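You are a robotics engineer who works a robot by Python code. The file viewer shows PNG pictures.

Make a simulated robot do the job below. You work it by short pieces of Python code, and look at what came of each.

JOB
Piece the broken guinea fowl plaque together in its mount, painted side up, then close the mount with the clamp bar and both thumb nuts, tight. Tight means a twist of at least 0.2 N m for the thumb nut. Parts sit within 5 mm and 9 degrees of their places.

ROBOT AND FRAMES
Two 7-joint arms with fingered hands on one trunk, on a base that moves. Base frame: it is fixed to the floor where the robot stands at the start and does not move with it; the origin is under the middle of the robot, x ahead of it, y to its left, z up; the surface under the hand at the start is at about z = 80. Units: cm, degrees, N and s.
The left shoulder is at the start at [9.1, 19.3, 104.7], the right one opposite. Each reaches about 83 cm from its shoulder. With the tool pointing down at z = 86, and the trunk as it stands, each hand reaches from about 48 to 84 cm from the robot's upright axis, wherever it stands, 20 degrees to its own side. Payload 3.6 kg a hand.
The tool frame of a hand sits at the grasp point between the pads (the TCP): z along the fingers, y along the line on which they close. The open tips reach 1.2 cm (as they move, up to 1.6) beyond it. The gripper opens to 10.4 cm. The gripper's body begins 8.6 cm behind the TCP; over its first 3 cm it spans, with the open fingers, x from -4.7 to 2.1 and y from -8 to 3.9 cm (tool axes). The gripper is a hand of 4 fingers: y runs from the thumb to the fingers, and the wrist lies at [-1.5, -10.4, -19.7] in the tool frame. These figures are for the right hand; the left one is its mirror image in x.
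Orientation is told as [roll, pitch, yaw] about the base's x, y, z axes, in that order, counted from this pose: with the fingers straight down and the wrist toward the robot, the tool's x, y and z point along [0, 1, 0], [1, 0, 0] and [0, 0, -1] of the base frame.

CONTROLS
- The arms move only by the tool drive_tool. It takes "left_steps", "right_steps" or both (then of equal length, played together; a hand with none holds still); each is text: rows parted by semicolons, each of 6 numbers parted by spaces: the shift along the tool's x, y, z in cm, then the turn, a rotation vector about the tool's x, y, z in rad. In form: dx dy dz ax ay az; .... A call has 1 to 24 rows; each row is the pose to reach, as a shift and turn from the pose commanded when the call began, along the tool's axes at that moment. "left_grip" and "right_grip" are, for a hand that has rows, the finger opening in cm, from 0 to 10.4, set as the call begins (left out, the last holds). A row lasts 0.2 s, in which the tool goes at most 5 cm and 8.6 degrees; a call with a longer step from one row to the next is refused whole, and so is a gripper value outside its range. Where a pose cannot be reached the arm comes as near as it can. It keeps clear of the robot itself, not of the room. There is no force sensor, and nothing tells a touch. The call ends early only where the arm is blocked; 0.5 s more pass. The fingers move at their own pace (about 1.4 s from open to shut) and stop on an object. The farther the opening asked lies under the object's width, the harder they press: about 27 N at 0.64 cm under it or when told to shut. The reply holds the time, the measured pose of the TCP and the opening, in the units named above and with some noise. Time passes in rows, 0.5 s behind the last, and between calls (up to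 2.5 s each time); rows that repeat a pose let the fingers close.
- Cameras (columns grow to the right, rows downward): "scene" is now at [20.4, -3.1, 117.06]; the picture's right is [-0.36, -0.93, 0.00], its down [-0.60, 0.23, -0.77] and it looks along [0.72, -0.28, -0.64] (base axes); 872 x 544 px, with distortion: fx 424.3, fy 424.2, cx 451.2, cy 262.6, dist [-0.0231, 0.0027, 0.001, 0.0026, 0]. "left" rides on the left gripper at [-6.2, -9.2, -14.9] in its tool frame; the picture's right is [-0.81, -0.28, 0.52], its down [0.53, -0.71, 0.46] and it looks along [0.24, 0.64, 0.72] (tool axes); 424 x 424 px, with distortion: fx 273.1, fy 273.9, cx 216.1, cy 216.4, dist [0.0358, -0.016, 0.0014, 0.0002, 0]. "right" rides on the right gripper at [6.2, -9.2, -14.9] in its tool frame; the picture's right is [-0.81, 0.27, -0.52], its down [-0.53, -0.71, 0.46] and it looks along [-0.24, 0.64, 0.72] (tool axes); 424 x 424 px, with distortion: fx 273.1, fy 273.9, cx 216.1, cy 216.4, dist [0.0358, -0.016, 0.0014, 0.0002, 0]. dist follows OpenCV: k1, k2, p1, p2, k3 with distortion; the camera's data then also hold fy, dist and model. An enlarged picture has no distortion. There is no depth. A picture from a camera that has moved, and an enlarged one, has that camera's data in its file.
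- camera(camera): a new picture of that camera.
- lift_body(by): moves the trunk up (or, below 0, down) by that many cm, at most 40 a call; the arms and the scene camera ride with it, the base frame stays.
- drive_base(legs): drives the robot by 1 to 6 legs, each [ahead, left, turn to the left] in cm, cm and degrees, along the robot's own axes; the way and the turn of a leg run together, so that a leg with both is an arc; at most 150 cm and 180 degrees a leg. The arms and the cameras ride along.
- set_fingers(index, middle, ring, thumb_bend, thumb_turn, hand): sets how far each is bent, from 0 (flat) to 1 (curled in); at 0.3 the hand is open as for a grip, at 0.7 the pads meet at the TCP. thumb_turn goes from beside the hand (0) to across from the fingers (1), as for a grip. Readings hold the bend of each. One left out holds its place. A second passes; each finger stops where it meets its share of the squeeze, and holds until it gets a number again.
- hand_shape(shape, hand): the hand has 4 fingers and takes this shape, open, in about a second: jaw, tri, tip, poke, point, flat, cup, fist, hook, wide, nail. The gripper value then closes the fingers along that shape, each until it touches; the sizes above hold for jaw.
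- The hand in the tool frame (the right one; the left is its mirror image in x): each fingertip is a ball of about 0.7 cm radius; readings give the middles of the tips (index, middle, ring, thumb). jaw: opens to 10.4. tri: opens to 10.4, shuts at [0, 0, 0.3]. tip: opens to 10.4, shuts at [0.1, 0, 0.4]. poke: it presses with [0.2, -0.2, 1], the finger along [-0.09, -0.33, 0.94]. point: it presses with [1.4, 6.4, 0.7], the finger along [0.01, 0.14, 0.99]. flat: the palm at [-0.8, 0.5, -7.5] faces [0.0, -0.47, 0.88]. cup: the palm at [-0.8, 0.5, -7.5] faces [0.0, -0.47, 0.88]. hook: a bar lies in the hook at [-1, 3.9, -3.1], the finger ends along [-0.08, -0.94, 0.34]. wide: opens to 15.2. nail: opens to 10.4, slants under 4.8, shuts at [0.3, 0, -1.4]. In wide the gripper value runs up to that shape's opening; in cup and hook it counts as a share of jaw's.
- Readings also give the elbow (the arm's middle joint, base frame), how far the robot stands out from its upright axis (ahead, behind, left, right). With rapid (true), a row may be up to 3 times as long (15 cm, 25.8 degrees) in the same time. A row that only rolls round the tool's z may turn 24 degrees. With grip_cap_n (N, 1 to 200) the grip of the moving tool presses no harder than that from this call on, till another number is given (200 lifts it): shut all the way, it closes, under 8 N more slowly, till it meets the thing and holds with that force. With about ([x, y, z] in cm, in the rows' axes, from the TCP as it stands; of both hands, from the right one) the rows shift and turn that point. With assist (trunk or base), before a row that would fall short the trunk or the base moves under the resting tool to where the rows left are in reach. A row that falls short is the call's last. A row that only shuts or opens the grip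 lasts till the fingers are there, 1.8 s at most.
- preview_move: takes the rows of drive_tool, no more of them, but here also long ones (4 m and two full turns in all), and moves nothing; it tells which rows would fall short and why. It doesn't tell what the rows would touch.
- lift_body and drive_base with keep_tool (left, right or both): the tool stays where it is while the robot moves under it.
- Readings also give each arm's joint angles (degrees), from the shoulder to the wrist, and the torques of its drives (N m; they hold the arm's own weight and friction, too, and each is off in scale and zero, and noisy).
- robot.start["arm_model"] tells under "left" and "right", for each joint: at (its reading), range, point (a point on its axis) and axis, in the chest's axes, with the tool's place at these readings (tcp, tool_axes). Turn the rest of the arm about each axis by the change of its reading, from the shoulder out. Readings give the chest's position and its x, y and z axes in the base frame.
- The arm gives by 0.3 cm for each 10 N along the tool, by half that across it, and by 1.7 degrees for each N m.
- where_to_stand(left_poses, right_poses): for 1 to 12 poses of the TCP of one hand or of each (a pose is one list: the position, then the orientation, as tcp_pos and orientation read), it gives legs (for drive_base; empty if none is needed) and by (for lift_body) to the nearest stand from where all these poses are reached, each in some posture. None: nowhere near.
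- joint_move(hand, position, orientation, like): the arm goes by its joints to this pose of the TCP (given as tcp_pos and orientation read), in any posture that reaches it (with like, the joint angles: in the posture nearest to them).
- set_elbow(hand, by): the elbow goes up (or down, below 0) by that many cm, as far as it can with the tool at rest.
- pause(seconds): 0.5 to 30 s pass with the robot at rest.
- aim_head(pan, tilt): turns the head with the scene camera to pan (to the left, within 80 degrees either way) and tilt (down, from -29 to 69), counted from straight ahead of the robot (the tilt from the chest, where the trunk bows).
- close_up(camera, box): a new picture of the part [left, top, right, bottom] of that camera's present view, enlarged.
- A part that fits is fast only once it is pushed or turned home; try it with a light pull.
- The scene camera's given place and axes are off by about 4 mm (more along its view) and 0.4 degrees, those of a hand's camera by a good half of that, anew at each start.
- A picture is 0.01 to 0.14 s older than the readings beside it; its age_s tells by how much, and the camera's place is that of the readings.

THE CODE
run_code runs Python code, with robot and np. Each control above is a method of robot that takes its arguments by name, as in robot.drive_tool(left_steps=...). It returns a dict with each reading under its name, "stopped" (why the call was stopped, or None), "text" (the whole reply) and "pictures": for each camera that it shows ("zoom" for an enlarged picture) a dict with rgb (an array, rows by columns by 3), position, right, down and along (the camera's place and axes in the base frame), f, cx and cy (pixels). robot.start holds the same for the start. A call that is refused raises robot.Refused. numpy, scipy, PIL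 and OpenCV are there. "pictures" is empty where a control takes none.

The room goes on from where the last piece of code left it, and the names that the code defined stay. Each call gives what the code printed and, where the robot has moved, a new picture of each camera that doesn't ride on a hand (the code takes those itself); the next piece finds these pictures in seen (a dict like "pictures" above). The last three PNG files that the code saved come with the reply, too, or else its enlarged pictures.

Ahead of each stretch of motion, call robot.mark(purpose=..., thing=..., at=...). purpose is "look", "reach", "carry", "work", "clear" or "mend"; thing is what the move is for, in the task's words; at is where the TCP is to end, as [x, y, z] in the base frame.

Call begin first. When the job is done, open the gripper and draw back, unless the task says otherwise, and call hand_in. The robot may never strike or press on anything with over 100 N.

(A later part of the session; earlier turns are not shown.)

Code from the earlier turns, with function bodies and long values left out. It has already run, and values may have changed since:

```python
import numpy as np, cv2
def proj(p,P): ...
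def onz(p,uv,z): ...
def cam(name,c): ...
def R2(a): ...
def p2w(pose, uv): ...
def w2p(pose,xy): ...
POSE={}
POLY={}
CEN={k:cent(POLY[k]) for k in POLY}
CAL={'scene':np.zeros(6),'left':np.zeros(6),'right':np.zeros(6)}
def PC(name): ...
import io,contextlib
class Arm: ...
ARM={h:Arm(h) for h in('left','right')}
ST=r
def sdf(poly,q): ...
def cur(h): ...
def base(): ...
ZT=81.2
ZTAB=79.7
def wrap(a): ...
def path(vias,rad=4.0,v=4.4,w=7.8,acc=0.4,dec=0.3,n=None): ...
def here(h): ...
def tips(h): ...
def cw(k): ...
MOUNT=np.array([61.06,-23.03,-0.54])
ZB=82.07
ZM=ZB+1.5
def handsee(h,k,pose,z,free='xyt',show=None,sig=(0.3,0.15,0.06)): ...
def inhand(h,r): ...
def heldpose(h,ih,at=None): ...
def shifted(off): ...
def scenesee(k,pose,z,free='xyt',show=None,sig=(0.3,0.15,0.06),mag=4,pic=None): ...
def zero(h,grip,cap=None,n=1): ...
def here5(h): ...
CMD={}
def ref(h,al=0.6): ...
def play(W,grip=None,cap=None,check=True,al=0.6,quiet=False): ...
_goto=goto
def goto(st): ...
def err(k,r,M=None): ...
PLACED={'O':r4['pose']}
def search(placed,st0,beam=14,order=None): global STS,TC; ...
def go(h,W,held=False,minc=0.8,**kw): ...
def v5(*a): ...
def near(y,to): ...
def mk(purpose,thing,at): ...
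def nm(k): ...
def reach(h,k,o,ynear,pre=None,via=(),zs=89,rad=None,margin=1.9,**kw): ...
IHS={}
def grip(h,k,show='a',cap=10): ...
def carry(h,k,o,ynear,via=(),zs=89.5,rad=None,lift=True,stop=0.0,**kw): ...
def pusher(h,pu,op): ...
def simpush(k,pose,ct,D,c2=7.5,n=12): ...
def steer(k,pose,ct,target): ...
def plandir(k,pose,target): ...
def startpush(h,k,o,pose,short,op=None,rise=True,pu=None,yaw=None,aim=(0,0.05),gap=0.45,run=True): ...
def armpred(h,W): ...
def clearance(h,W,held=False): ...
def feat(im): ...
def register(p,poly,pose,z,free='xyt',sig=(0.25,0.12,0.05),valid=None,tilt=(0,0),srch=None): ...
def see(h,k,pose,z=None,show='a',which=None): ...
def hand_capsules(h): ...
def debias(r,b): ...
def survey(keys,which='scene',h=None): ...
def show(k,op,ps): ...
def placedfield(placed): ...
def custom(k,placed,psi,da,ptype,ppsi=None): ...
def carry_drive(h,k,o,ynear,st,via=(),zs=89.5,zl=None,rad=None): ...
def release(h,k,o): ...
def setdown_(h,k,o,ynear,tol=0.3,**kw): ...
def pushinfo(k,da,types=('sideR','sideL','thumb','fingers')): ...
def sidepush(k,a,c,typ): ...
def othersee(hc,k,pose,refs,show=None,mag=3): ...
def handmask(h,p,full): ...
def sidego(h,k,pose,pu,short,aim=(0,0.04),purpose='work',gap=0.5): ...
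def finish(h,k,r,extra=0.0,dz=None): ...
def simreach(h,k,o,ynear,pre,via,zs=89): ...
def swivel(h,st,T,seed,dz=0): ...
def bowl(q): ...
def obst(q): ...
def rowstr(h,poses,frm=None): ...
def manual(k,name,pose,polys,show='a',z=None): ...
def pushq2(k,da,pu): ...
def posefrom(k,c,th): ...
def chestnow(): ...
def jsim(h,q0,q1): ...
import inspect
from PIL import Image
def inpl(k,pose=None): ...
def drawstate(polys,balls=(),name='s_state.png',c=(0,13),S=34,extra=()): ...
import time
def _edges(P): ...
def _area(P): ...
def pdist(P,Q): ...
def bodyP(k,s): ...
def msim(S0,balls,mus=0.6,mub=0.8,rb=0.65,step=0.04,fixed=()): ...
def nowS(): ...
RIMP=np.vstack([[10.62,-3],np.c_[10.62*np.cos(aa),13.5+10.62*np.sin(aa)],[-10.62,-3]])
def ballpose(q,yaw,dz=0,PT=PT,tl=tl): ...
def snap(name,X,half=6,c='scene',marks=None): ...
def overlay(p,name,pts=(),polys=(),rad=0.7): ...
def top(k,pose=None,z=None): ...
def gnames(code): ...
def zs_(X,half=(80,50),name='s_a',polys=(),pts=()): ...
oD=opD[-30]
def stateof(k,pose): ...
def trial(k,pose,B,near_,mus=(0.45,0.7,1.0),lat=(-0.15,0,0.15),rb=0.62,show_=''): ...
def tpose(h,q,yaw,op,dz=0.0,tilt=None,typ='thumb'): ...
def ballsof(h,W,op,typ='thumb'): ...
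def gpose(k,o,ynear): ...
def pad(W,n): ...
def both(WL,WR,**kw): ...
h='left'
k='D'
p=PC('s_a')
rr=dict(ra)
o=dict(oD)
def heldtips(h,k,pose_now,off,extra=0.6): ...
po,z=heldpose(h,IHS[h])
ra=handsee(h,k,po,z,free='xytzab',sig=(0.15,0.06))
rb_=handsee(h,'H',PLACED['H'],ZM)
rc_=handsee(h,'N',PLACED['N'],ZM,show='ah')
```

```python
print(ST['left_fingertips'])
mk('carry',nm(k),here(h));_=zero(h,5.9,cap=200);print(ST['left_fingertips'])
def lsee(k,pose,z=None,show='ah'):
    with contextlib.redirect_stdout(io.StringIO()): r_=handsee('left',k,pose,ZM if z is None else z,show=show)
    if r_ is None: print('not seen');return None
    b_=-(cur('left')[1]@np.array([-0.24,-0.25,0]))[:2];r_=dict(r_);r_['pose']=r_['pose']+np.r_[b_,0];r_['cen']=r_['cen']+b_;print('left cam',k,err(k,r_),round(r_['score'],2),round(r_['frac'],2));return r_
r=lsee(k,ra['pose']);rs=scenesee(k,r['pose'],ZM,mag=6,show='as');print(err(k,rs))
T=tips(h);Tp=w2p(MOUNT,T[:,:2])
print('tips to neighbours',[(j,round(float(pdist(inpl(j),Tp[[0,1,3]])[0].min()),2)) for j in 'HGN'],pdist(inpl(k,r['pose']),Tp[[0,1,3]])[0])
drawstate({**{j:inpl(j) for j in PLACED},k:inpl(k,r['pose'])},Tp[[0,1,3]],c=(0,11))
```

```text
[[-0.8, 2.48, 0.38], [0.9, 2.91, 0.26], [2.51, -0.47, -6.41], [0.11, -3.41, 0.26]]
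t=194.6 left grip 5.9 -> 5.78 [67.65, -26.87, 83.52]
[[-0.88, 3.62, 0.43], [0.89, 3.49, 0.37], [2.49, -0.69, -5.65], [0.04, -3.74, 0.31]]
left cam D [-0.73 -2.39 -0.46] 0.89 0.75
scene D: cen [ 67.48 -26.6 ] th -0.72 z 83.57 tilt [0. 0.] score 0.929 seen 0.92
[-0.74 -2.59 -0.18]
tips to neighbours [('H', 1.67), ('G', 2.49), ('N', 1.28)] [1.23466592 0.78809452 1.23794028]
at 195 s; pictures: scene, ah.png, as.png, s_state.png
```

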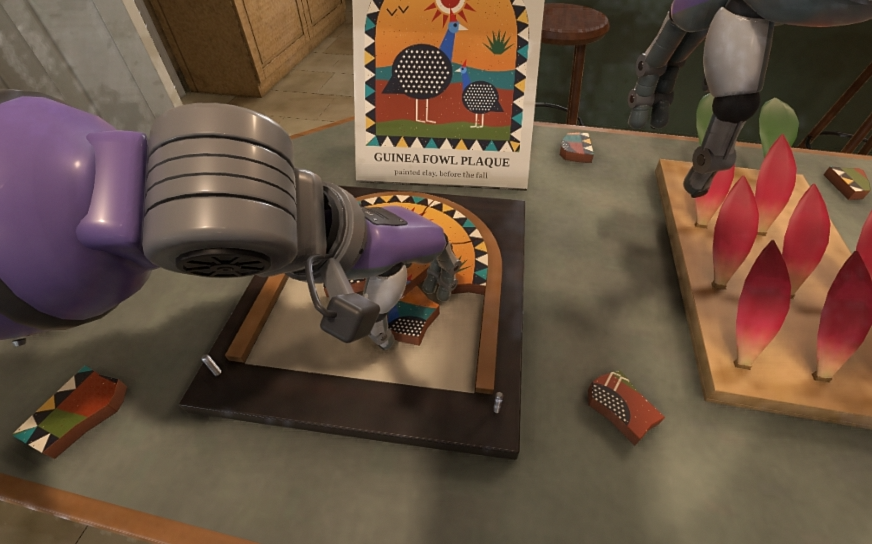

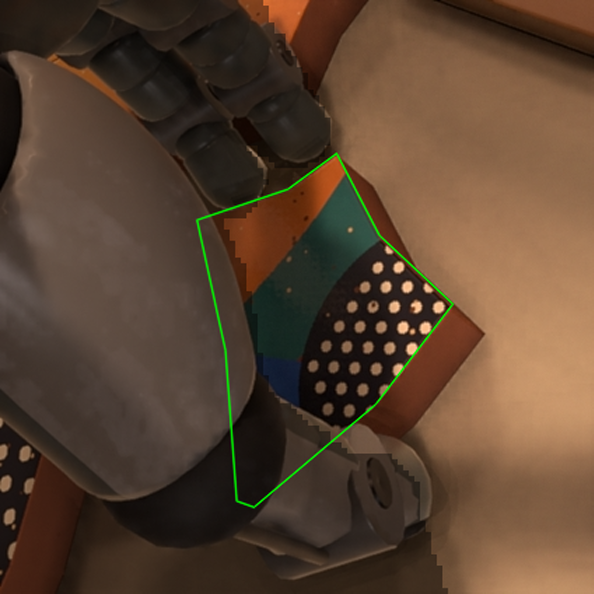

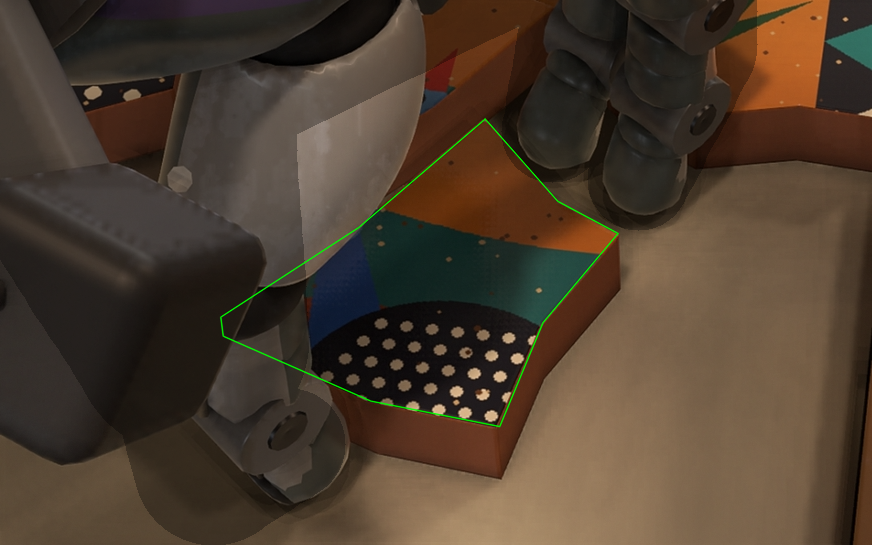

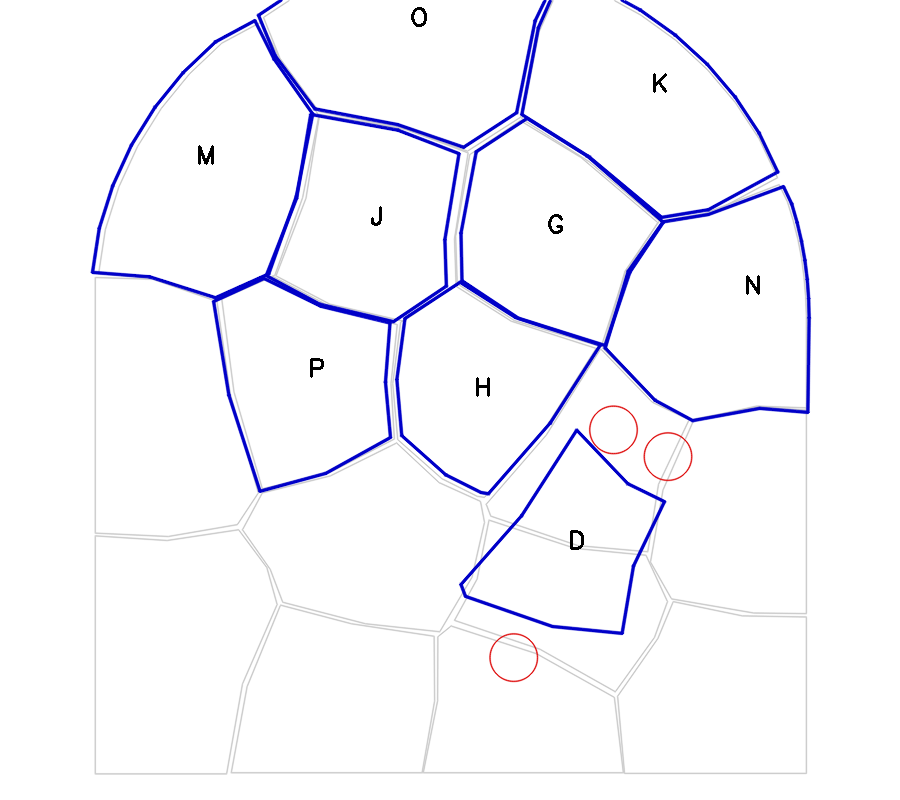

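```python
def lsee(k,pose,z=None,show='ah'):
    with contextlib.redirect_stdout(io.StringIO()): r_=handsee('left',k,pose,ZM if z is None else z,show=show)
    if r_ is None: print('not seen');return None
    b_=-(cur('left')[1]@np.array([-0.17,-0.13,0]))[:2];r_=dict(r_);r_['pose']=r_['pose']+np.r_[b_,0];r_['cen']=r_['cen']+b_;print('left cam',k,err(k,r_),round(r_['score'],2),round(r_['frac'],2));return r_
def behind(k,pose,aim,gap=0.0,rb=0.65):
    """ball centre on the line through the centroid, and unit direction (plaque coords)"""
    s_=stateof(k,pose);d_=np.array(aim)-s_[:2];L_=np.linalg.norm(d_);d_=d_/L_;P_=inpl(k,pose);t_=np.arange(0,8,0.01);q_=CEN[k]+s_[:2]-t_[:,None]*d_
    i_=np.argmax(pdist(P_,q_)[0]>rb+gap);return q_[i_],d_,L_
r=rs;q,d,L=behind(k,r['pose'],(0.08,0.05));print(q,d,L)
trial(k,r['pose'],[q-0.5*d,q+L*d],'HGN',mus=(0.45,0.7),rb=0.65)
op=ST[h+'_opening'];w=ref(h);b0=ballsof(h,[w],op)[0];a_=np.array([0.5,0.86])
V=[w,tpose(h,b0[:2]+0.15*a_,w[3],op,0.25),tpose(h,q-0.55*d,-20,op,0.05)]
W=np.vstack([path(V[:2],v=2.0,acc=0.8,dec=0.8),path([V[1],V[2],tpose(h,q+(L-0.6)*d,-18,op)],rad=0.25,v=0.7,acc=0.7,dec=0.4)])
bb=ballsof(h,W,op);print(np.c_[bb,pdist(inpl(k,r['pose']),bb[:,:2])[0]].round(2).tolist())
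mk('work',nm(k)+': push it home',W[-1]);go(h,W,al=0)
exp=shifted(np.array([-0.1,-0.55]));r2=lsee(k,exp);rs=scenesee(k,exp,ZM,mag=6,show='as');print(None if rs is None else err(k,rs))
```

```text
[2.63418343 3.58591159] [0.29545474 0.95535674] 2.7622200040404095
  mu 0.45 D(0.14,-0.03,-2) f3 | D(0.08,0.05,-0) f2 | D(0.04,0.11,1) f2
  mu 0.7 D(0.14,-0.03,-2) f3 | D(0.08,0.05,-0) f2 | D(0.04,0.11,1) f2
[[1.99, 3.65, 1.15, 0.8], [2.02, 3.7, 1.23, 0.74], [2.06, 3.76, 1.3, 0.67], [2.23, 3.44, 1.21, 0.92], [2.5, 3.17, 1.1, 1.08], [2.69, 3.76, 1.09, 0.47], [2.87, 4.35, 1.08, -0.15], [3.05, 4.94, 1.06, -0.77], [3.2, 5.42, 1.05, -1.26], [3.27, 5.65, 1.05, -1.51]]
t=197.1 left rows 10 at [ 69.79 -27.49  84.29 -17.9  -14.6 ] err [-0.11 -0.09 -0.04  0.1   0.25] open 5.88
left cam D [-0.15 -0.34  1.63] 0.89 0.84
scene D: cen [ 69.54 -27.15] th 1.13 z 83.57 tilt [0. 0.] score 0.756 seen 0.88
[-0.21 -0.51  1.67]
at 197 s; pictures: scene, ah.png, as.png
```

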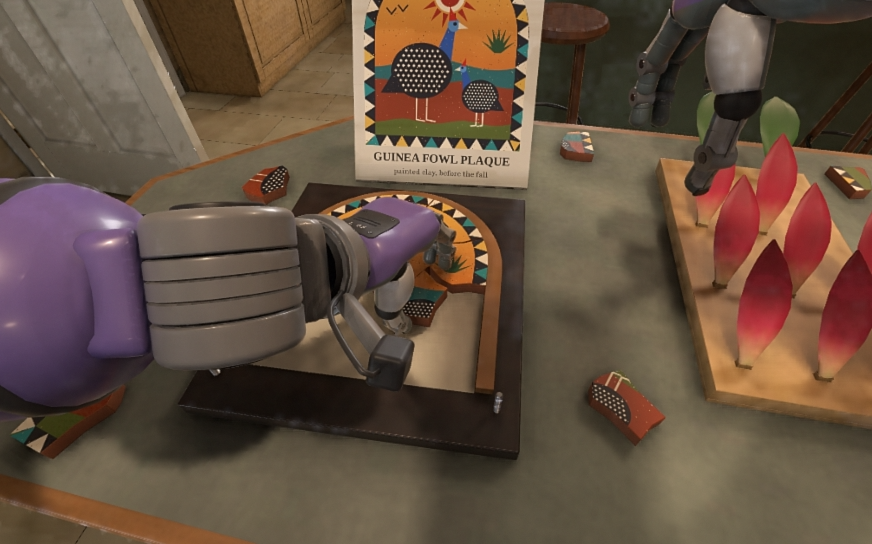

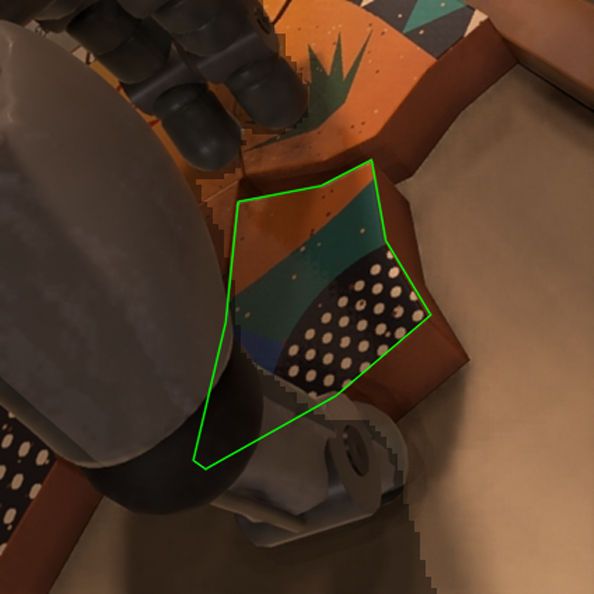

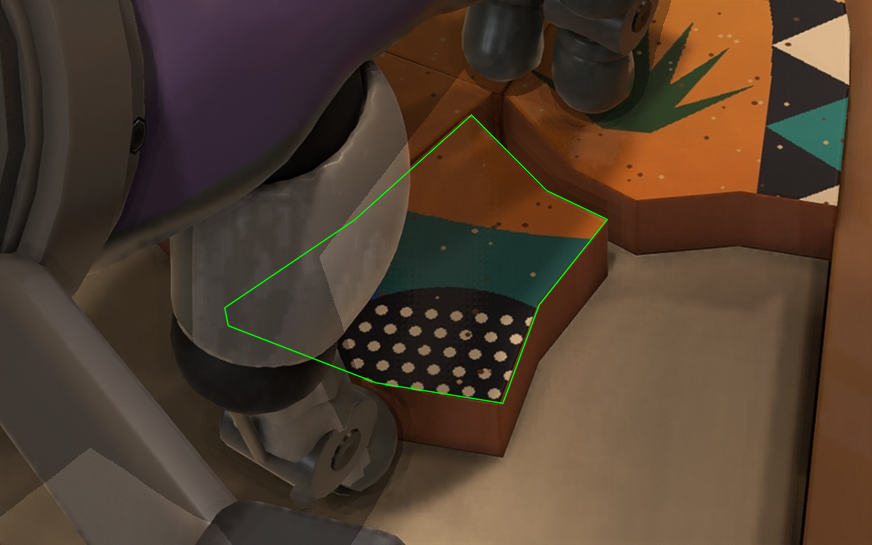

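```python
def nudge(h,k,du,dv,dyaw=0,v=0.45,purpose='work'):
    w_=CMD[h].copy();e_=w_+v5(R2(MOUNT[2])@np.array([dv,-du]),0,dyaw,0)
    mk(purpose,nm(k)+': push it home',e_);play({h:path([w_,e_],v=v,acc=0.6,dec=0.45)},al=0,check=False)
nudge(h,k,0.21,0.55)
r2=lsee(k,MOUNT);rs=scenesee(k,MOUNT,ZM,mag=6,show='as');print(None if rs is None else err(k,rs))
```

```text
t=198.0 left rows 3 at [ 70.52 -27.52  84.36 -17.9  -14.6 ] err [0.07 0.09 0.03 0.1  0.25] open 5.88
left cam D [0.14 0.21 0.88] 0.89 0.84
scene D: cen [ 70.08 -27.43] th 0.40 z 83.57 tilt [0. 0.] score 0.743 seen 0.89
[0.07 0.04 0.94]
at 198 s; pictures: scene, ah.png, as.png
```

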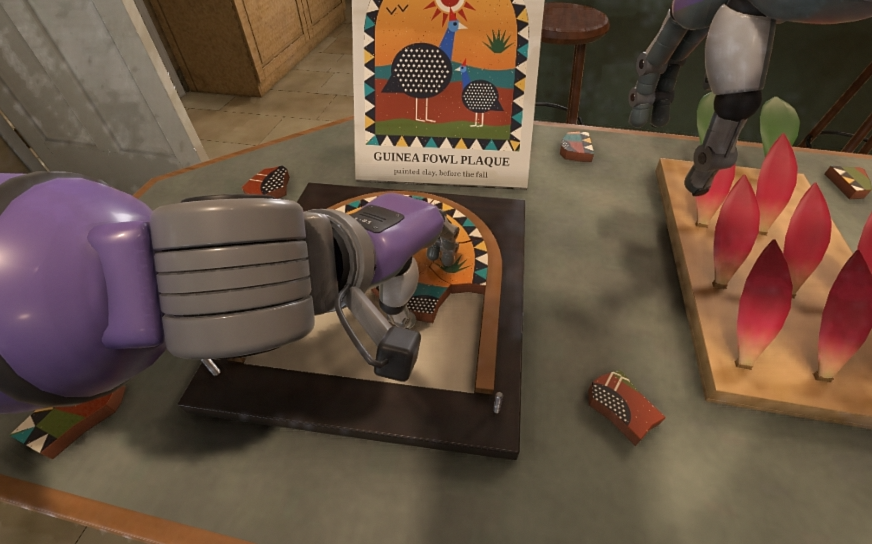

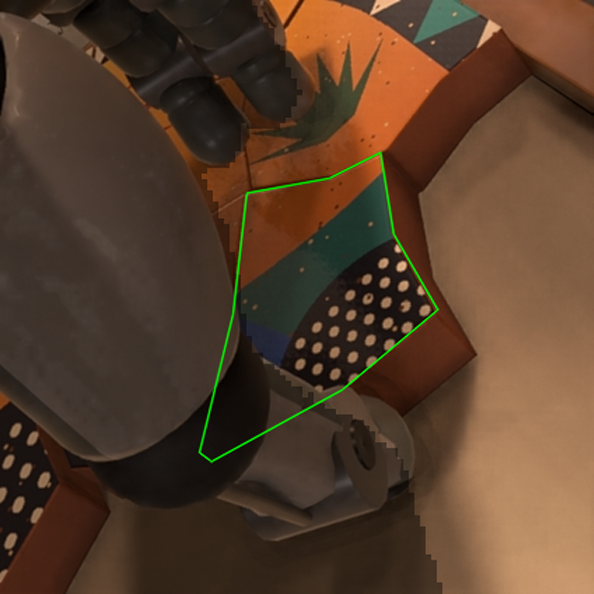

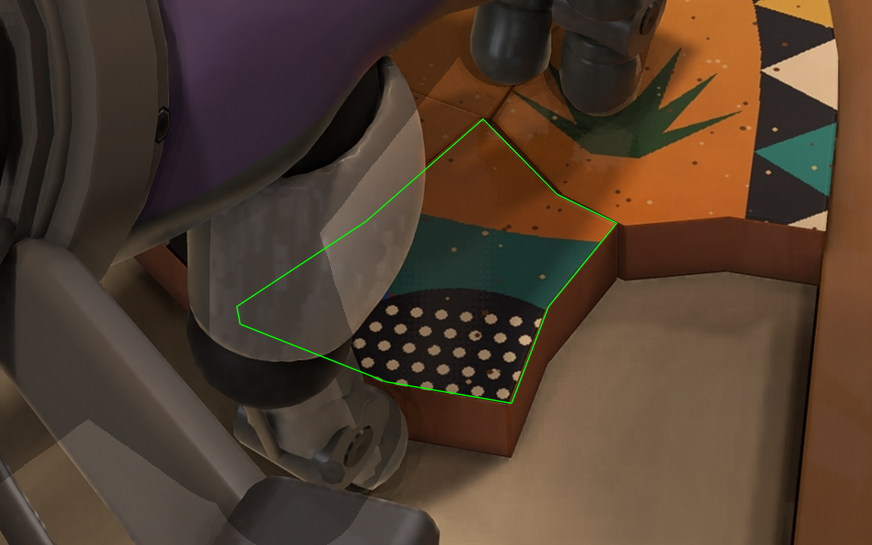

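```python
PLACED['D']=rs['pose'];pl=list('OKMJPGNHD')
t0=time.time();res_=search(pl,np.array([24,-38,15.]));print(time.time()-t0);print(type(res_))
try:
    for x_ in res_[:1]: print(x_)
except Exception as e: print(e)
```

```text
cost 46.47246461905322
C right pick [ 24. -20.  15.] 5 [58. 15.] place [ 24. -20.  15.] 184 [45. -7.] psi -175 ang 7 w 7.5 L 3.0@5 fingers -175 an 2 base 1.5
E right pick [ 24. -20.  15.] 10 [67.  0.] place [ 24. -20.  15.] 104 [ 40. -11.] psi 105 ang 13 w 6.6 L 1.9@-10 sideR 92 an 1 base 3.7
F right pick [ 24. -20.  15.] 7 [ 70. -46.] place [ 11. -25.  15.] 4 [ 51. -21.] psi 5 ang 6 w 6.0 L 2.6@-5 thumb -5 an 5 base 0.0
B left pick [ 11. -25.  15.] -14 [50. 14.] place [ 11. -25.  15.] -1 [52. -4.] psi 0 ang 5 w 7.0 L 2.4@5 thumb 5 an 5 base 0.0
I right pick [ 11. -25.  15.] 131 [ 44. -34.] place [ 11. -25.  15.] -21 [ 51. -15.] psi -20 ang 9 w 3.3 L 2.4@-10 thumb -10 an 19 base 0.0
A left pick [ 11. -25.  15.] -70 [62. 22.] place [ 11. -25.  15.] 74 [ 50. -10.] psi 75 ang 5 w 5.4 L 2.7@50 thumb 50 an 7 base 0.0
L right pick [ 11. -25.  15.] -42 [ 26. -51.] place [ 24. -50.  15.] -1 [41.  9.] psi 0 ang 7 w 4.8 L 2.4@-5 thumb -5 an 5 base 0.0
Q right pick [ 24. -50.  15.] 6 [ 64. -52.] place [ 24. -50.  15.] 89 [41. 15.] psi 90 ang 7 w 5.4 L 3.6@0 sideR 103 an 0 base 3.8
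2.6974213123321533
<class 'list'>
{'k': 'C', 'h': 'right', 'o': {'psi': -175, 'b': np.float64(0.19999999999999973), 'ang': np.float64(6.6846843178965925), 'w': np.float64(7.5229190888836275), 'g': array([-8.63707795, 10.83060231]), 'tips': array([[-9.02591977, 15.27508466],
       [-9.0568091 ,  6.33444367],
       [-7.43966315,  6.43779627]]), 'a': array([ 0.08715574, -0.9961947 ]), 'cost': np.float64(0.828468431789659), 'L': np.float64(3.0), 'da': np.int64(5), 'off': array([ 0.26146723, -2.98858409]), 'push': {'type': 'fingers', 'pts': array([[-8.89378088,  6.30683934],
       [-7.20057344,  6.45865693]]), 'psi': np.float64(-174.87640523206835), 'an': np.float64(1.7555682603473706), 'base': np.float64(1.544155979881114)}, 'tot': np.float64(4.470073598637415)}, 's1': array([ 24., -20.,  15.]), 's2': array([ 24., -20.,  15.]), 'y1': np.float64(5.139969734794477), 'y2': np.float64(184.46)}
at 198 s; pictures: none, as the robot has not moved
```

```python
PLAN={x_['k']:x_ for x_ in res_}
h='left';w=ref(h);st_=base();pk=st_[:2]+R2(st_[2])@np.array([42,40.]);E_=v5(pk,101,5,0)
W=path([w,w+v5(-0.7,0.2,0.3),w+v5(-1.1,0.4,4.5),v5(64,-12,97,-8,0),E_],rad=2.5,v=4.6)
mk('clear',nm('D'),E_);go(h,W,grip={h:7.0})
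print(ST['left_joint angles'])
survey('OKMJPGNHD')
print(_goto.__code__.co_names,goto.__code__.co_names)
```

```text
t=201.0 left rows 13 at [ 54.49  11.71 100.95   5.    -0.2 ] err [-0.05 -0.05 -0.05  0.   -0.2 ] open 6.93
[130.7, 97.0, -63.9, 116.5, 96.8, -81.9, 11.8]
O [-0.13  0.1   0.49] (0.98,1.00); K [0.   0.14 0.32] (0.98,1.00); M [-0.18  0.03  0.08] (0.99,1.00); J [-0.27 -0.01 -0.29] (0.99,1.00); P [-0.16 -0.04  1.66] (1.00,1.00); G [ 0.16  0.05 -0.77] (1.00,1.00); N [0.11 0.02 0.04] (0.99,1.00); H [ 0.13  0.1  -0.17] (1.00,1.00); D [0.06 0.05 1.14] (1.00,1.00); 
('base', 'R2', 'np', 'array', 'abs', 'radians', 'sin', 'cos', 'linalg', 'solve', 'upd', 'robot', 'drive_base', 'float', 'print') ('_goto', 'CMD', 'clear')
at 201 s; pictures: scene, 686_zoom.png, 688_zoom.png, 690_zoom.png
```

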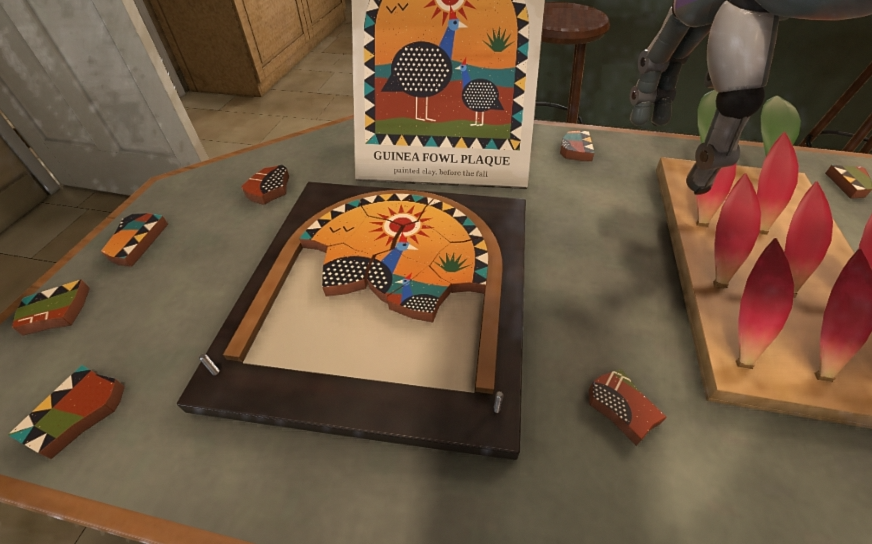

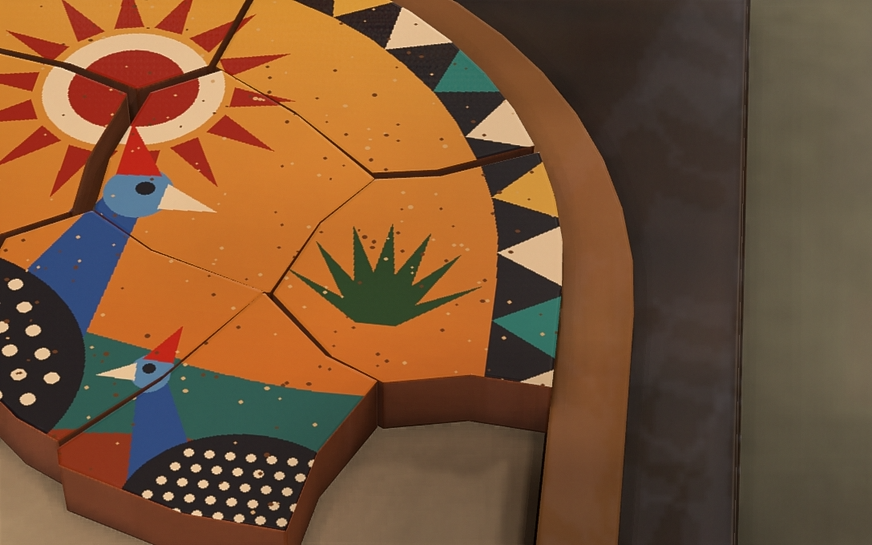

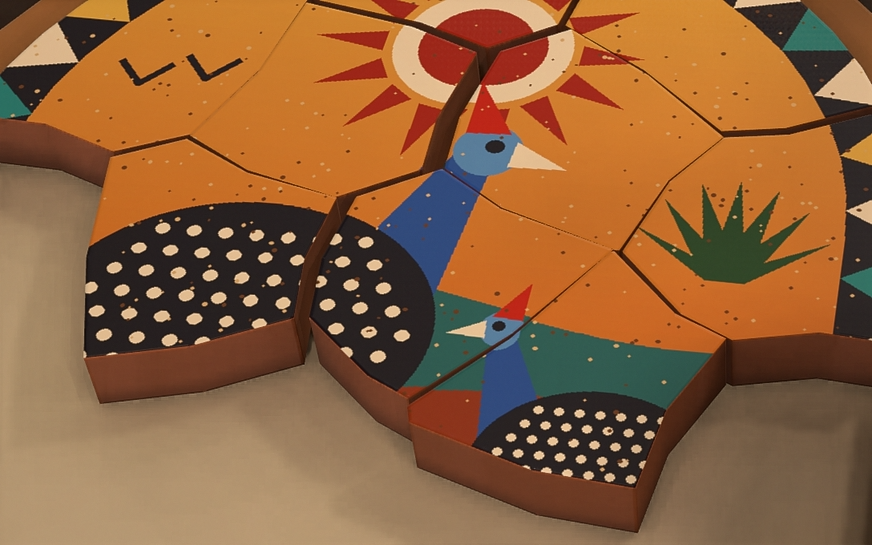

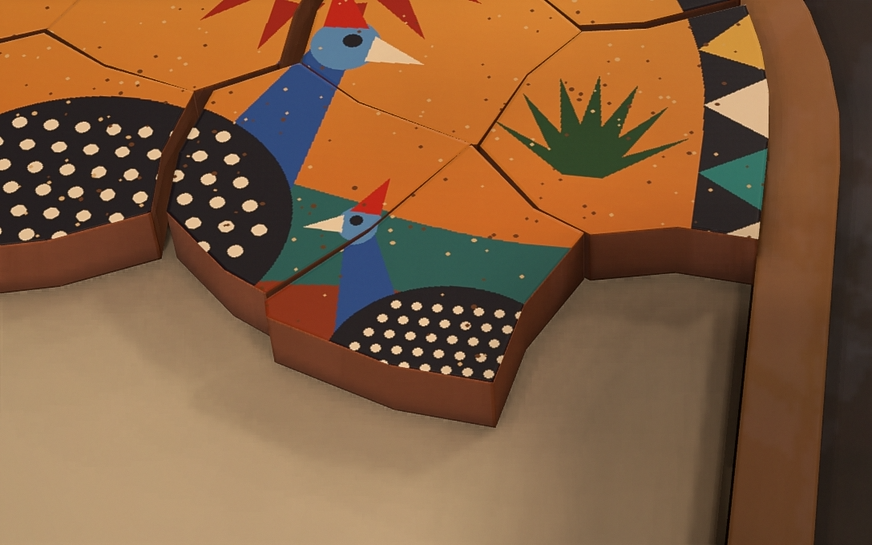

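```python
h='right';k='C';o=PLAN[k]['o']
mk('reach',nm(k),gpose(k,o,5))
goto(np.array([24,-20,15.]))
print(base(),here5('right'),here5('left'))
for j in 'CEAB':
    with contextlib.redirect_stdout(io.StringIO()): r=scenesee(j,POSE[j],ZT)
    print(j,None if r is None else ((r['cen']-cw(j)).round(2),round(float(wrap(r['pose'][2]-POSE[j][2])),2),round(r['score'],2)))
P0_=dict(PLACED);survey('MPD');PLACED.update(P0_)
```

```text
base [23.73, -20.21, 14.8] t 203.2 chest [31.27, -18.33, 106.27]
[ 23.73 -20.21  14.8 ] [ 72.9  -28.51  99.89   9.8   -0.  ] [ 54.24  29.21 101.06   5.    -0.1 ]
C (array([-0.04,  0.02]), 0.03, np.float64(0.99))
E (array([-0.04,  0.03]), -0.01, np.float64(0.99))
A (array([-0.03,  0.02]), -0.06, np.float64(0.99))
B (array([-0.01,  0.03]), 0.05, np.float64(0.99))
M [-0.17  0.04  0.07] (0.99,1.00); P [-0.15 -0.02  1.67] (1.00,1.00); D [0.07 0.06 1.15] (0.99,1.00);
at 203 s; pictures: scene, 702_zoom.png, 704_zoom.png, 706_zoom.png
```

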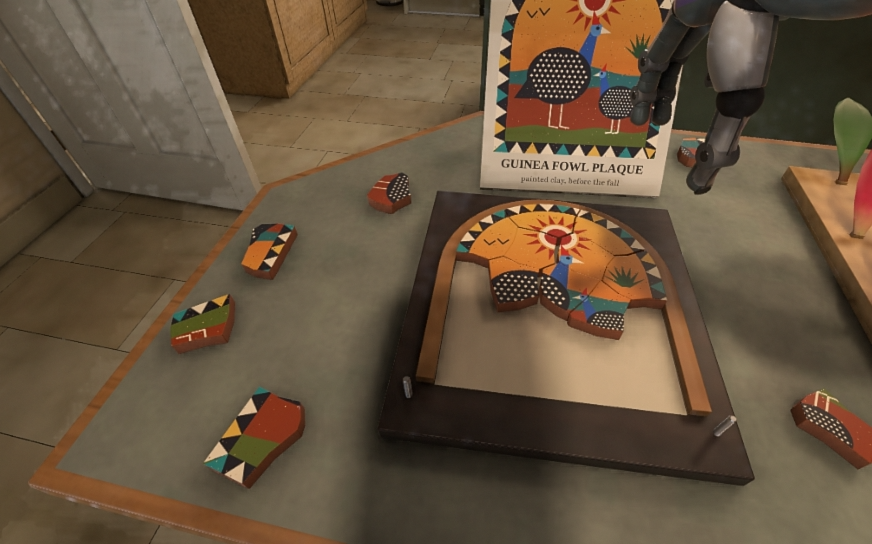

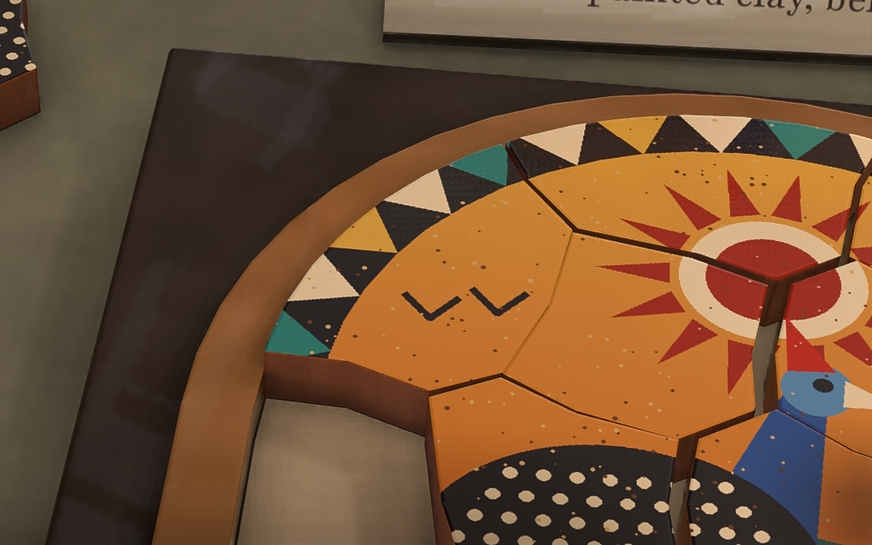

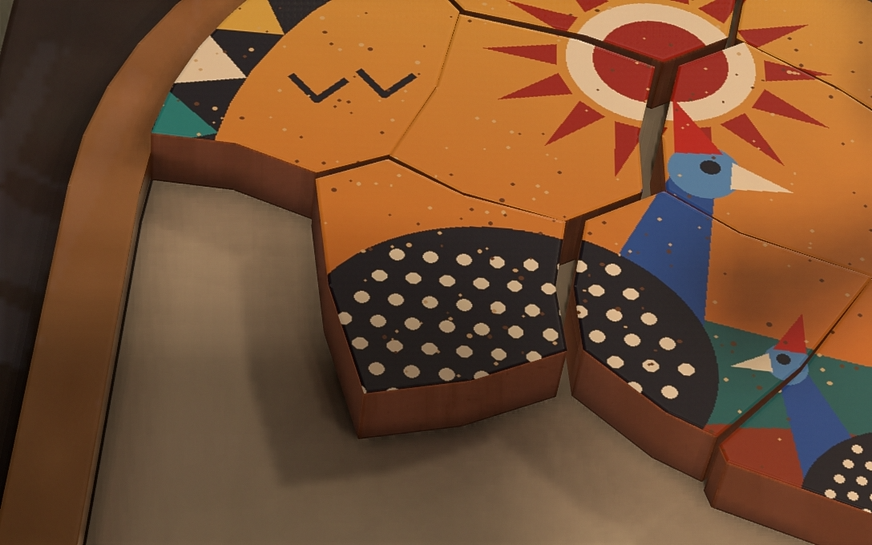

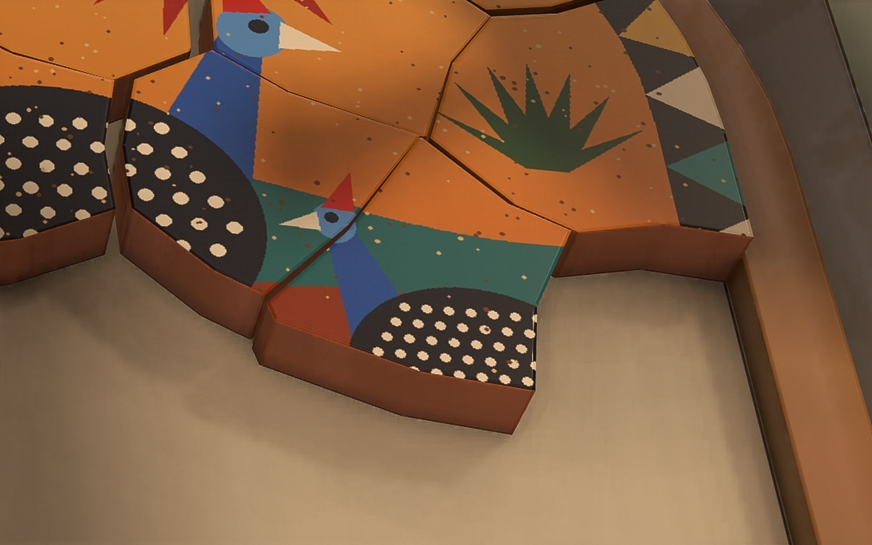

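```python
def ppose(k,o,ynear,off=None): 
    po_=shifted(o['off'] if off is None else np.array(off));return v5(p2w(po_,o['g']),ZB+1.38,near(o['psi']+MOUNT[2],ynear),0)
def dry(h,W,label=''):
    Q_,Er,pts_=armpred(h,W);D_=np.degrees(Q_);print(label,'rows',len(W),'max err',Er.max().round(2),'at',Er.argmax(),'max joint step',np.abs(np.diff(D_,axis=0)).max().round(),'end',D_[-1].round().tolist(),clearance(h,W));return D_,Er,pts_
w=ref(h);G_=gpose(k,o,5);P_=ppose(k,o,184)
W1=path([w,G_+v5(0,-3,8),G_],rad=4,dec=0.25);W2=path([G_,G_+v5(0,0,8),P_+v5(0,0,6),P_],rad=2)
D_,Er,pts_=dry(h,W1,'pick');D_,Er,pts_=dry(h,np.vstack([W1,W2,P_+v5(3,0,1,0,12)]),'place');print(D_[::4].round());print(Er.round(1))
print(np.array(ARM['right']['range']) if isinstance(ARM['right'],dict) and 'range' in ARM['right'] else [j_['range'] for j_ in robot.start['arm_model']['right']['joints']])
```

```text
pick rows 13 max err 0.0 at 12 max joint step 9.0 end [126.0, -8.0, -100.0, 72.0, 57.0, -83.0, 95.0] {}
place rows 42 max err 0.0 at 37 max joint step 11.0 end [125.0, 27.0, -88.0, 90.0, 114.0, -99.0, -105.0] {}
[[ 150.   62.  -86.  133.   80.  -92.   74.]
 [ 142.   32.  -90.  119.   70.  -93.   92.]
 [ 136.    3.  -95.   87.   64.  -89.   95.]
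 [ 126.   -8. -100.   72.   57.  -83.   95.]
 [ 133.   -0.  -92.   83.   62.  -83.   82.]
 [ 130.   16.  -89.   97.   66.  -68.   53.]
 [ 125.   26.  -83.   99.   85.  -60.   10.]
 [ 120.   28.  -76.   94.  106.  -70.  -32.]
 [ 118.   27.  -73.   87.  117.  -88.  -64.]
 [ 121.   25.  -76.   84.  123. -104.  -90.]
 [ 121.   26.  -87.   86.  121. -102. -105.]]
[0. 0. 0. 0. 0. 0. 0. 0. 0. 0. 0. 0. 0. 0. 0. 0. 0. 0. 0. 0. 0. 0. 0. 0.
 0. 0. 0. 0. 0. 0. 0. 0. 0. 0. 0. 0. 0. 0. 0. 0. 0. 0.]
Traceback (most recent call last):
  File "code149", line 9, in <module>
    print(np.array(ARM['right']['range']) if isinstance(ARM['right'],dict) and 'range' in ARM['right'] else [j_['range'] for j_ in robot.start['arm_model']['right']['joints']])
                                                                                                                                   ~~~~~~~~~~~~~~~~~~~~~~~~~~~~~~~~~^^^^^^^^^^
KeyError: 'joints'
at 203 s; pictures: none, as the robot has not moved
```

```python
mk('reach',nm(k),G_);go(h,W1,grip={h:9.3},cap=200)
def atgrasp(h,k):
    T_=tips(h);print('tips to outline',[round(float(sdf(p2w(POSE[k],POLY[k]),T_[i,:2])),2) for i in (0,1,3)],'z',(T_[[0,1,3],2]-ZTAB).round(2),ST[h+'_joint angles'])
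atgrasp(h,k)
r=handsee(h,k,POSE[k],ZT,show='ah');print(r['cen']-cw(k))
```

```text
t=207.1 right rows 13 at [76.22  9.54 81.31  5.2  -0.1 ] err [ 0.04  0.07 -0.03  0.06 -0.1 ] open 9.35
tips to outline [1.53, 1.67, 1.72] z [0.95 0.98 1.06] [121.6, -7.7, -93.8, 71.7, 50.6, -86.0, 92.1]
right cam C: cen [76.45  9.65] th -179.68 z 81.46 tilt [0. 0.] score 0.867 seen 0.75
[ 0.03017501 -0.03684574]
at 207 s; pictures: scene, ah.png
```

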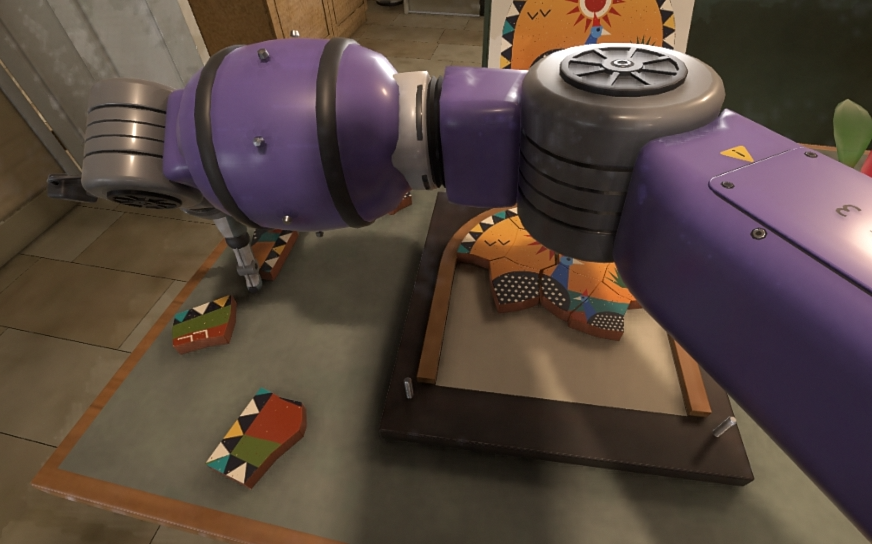

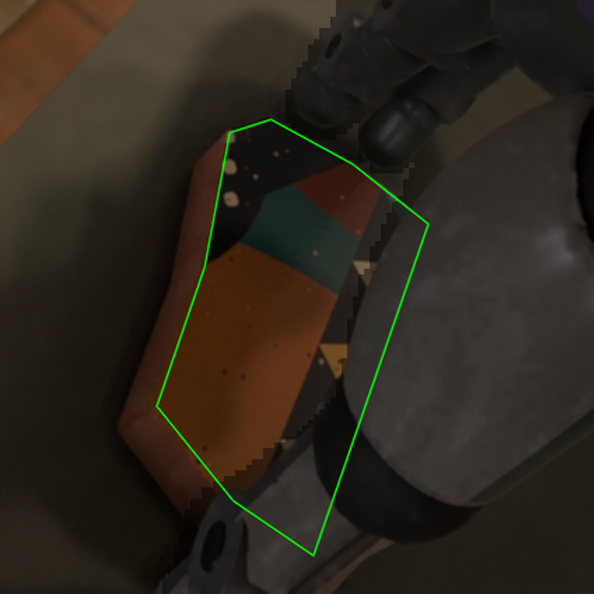

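```python
rg=grip(h,k);print(IHS[h],ST['right_fingertips'])
po,z=heldpose(h,IHS[h])
def room(h,k,po,off,near_):
    for t_ in heldtips(h,k,po,off): print(t_.round(2).tolist(),[(j,round(float(pdist(inpl(j),t_)[0].min()),2)) for j in near_],'rim',round(float(-pdist(RIMP,t_)[0].max()),2))
    Pk=POLY[k]+off;print('piece to',[(j,round(float(min(pdist(inpl(j),Pk)[0].min(),pdist(Pk,inpl(j))[0].min())),2)) for j in near_],'rim',round(float(10.62-np.abs(Pk[:,0]).max()),2))
room(h,k,po,o['off'],'MP');room(h,k,po,np.array([0.3,-3.2]),'MP')
```

```text
t=208.8 right grip 0 -> 6.96 [76.2, 9.56, 81.29]
right cam C: cen [76.22  9.71] th -179.31 z 81.71 tilt [-0.4  0.4] score 0.906 seen 0.65
moved [-0.21  0.02] 0.5 tips to outline [0.62 0.69 0.53] tip z [0.88 0.92 0.98]
{'d': array([11.19403541,  7.66478741]), 'th': np.float64(-184.5131444689384), 'dz': np.float64(0.4172353395953081)} [[0.82, 4.14, 0.46], [-0.98, 4.17, 0.41], [-2.54, -0.7, -6.04], [0.04, -4.49, 0.34]]
[[-7.15, 3.53], [-8.95, 3.36], [-8.61, 12.12]] [('M', 2.33), ('P', 1.92)] rim 1.67
[[-7.1, 2.93], [-8.9, 2.76], [-8.66, 12.72]] [('M', 1.77), ('P', 1.87)] rim 1.72
piece to [('M', 2.8), ('P', 0.16)] rim 0.43
[[-7.11, 3.32], [-8.91, 3.15], [-8.58, 11.91]] [('M', 2.52), ('P', 1.92)] rim 1.71
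[[-7.06, 2.72], [-8.86, 2.55], [-8.62, 12.51]] [('M', 1.96), ('P', 1.87)] rim 1.76
piece to [('M', 2.99), ('P', 0.19)] rim 0.47
at 209 s; pictures: scene, a.png
```

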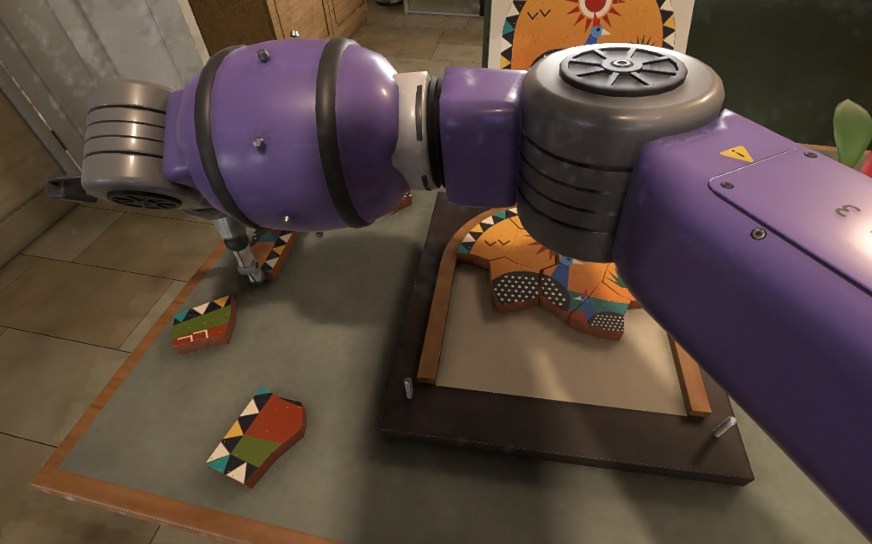

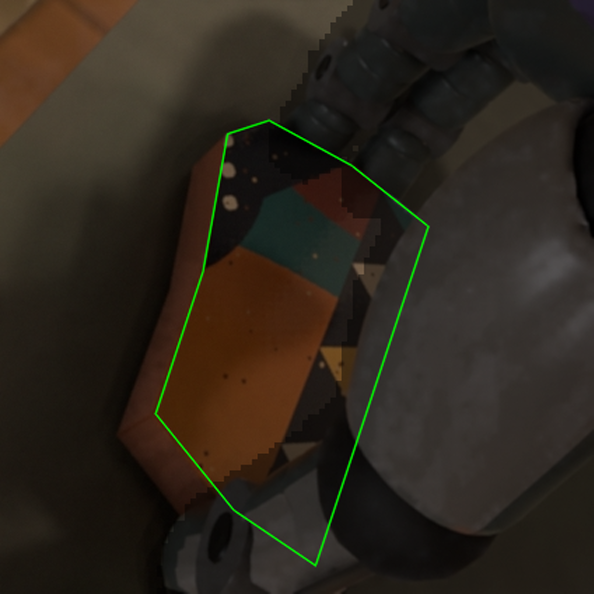

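```python
r=handsee(h,k,rg['pose'] if isinstance(rg,dict) else po,ZT);IHS[h]=inhand(h,r);print(r['cen']-cw(k),IHS[h])
po,z=heldpose(h,IHS[h]);T=tips(h);print([round(float(sdf(p2w(po,POLY[k]),T[i,:2])),2) for i in (0,1,3)])
for off in ((0.15,-3),(0.25,-3.5),(0.3,-4),(0.4,-4.4)):
    Pk=POLY[k]+off;print(off,[(j,round(float(min(pdist(inpl(j),Pk)[0].min(),pdist(Pk,inpl(j))[0].min())),2)) for j in 'MP'],'rim',round(float(10.6-np.abs(Pk[:,0]).max()),2))
```

```text
right cam C: cen [76.39  9.62] th -179.16 z 81.46 tilt [0. 0.] score 0.900 seen 0.64
[-0.03089777 -0.06551317] {'d': array([11.34180471,  7.59669637]), 'th': np.float64(-184.35811380926674), 'dz': np.float64(0.17187936429711215)}
[0.46, 0.51, 0.71]
(0.15, -3) [('M', 2.85), ('P', 0.27)] rim 0.3
(0.25, -3.5) [('M', 3.29), ('P', 0.33)] rim 0.4
(0.3, -4) [('M', 3.76), ('P', 0.43)] rim 0.45
(0.4, -4.4) [('M', 4.11), ('P', 0.46)] rim 0.55
at 209 s; pictures: 718_zoom.png
```

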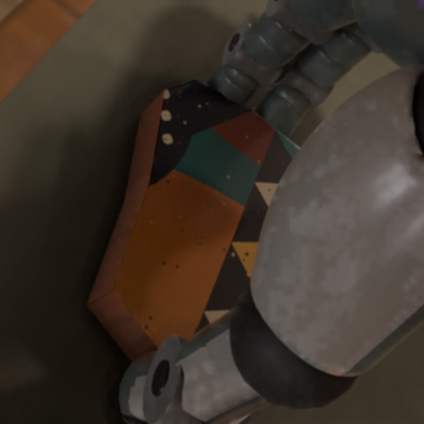

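```python
o=dict(PLAN['C']['o']);o['off']=np.array([0.3,-4.0])
carry(h,k,o,184,stop=1.8)
po,z=heldpose(h,IHS[h]);print(stateof(k,po).round(2),z,ST['right_joint angles'])
rs=scenesee(k,po,z,mag=5,show='as');print(None if rs is None else err(k,rs))
```

```text
t=215.6 right rows 29 at [ 67.71 -14.93  85.29 183.6    0.1 ] err [-0.18  0.03  0.11 -0.22  0.1 ] open 6.93
[ 0.27 -4.18 -0.22] 85.46187936429712 [121.2, 26.9, -85.0, 89.1, 122.5, -102.7, -101.7]
not seen
None
at 216 s; pictures: scene, as.png
```

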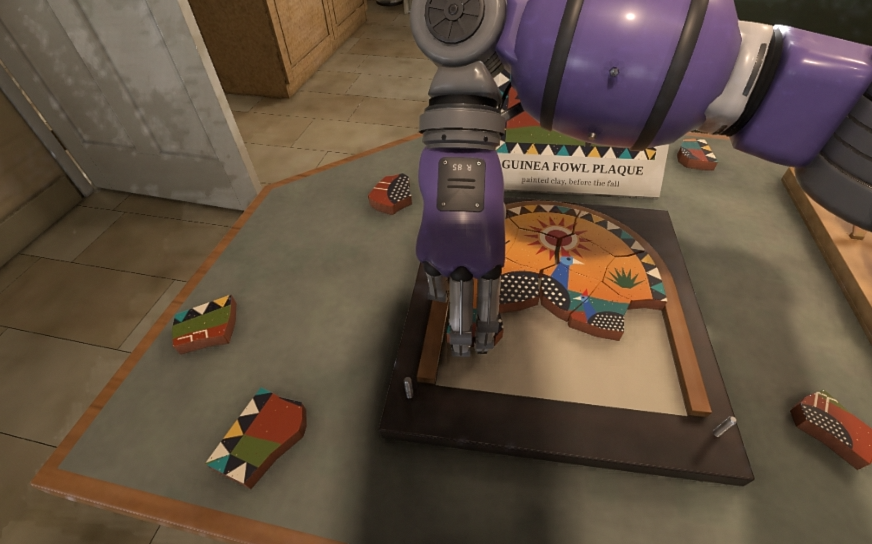

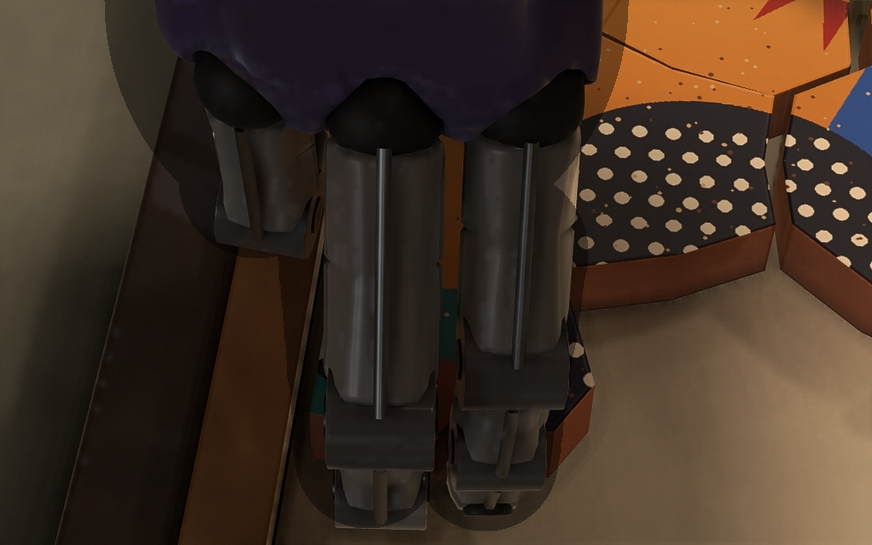

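```python
p=zs_(np.r_[p2w(po,CEN[k]),z],half=(80,50),polys=[top(k,po,z)])
print(POLY[k][[0,3]],np.array([proj(p,q_) for q_ in top(k,po,z)[[0,2,3]]]).round())
b_=cam('l_a','left');Image.fromarray(PC('l_a')['rgb']).save('l_a.png')
```

```text
[[-10.45         7.1       ]
 [ -5.65         8.28333333]] [[285. 433.]
 [551. 451.]
 [594. 406.]]
at 216 s; pictures: s_a.png, l_a.png
```

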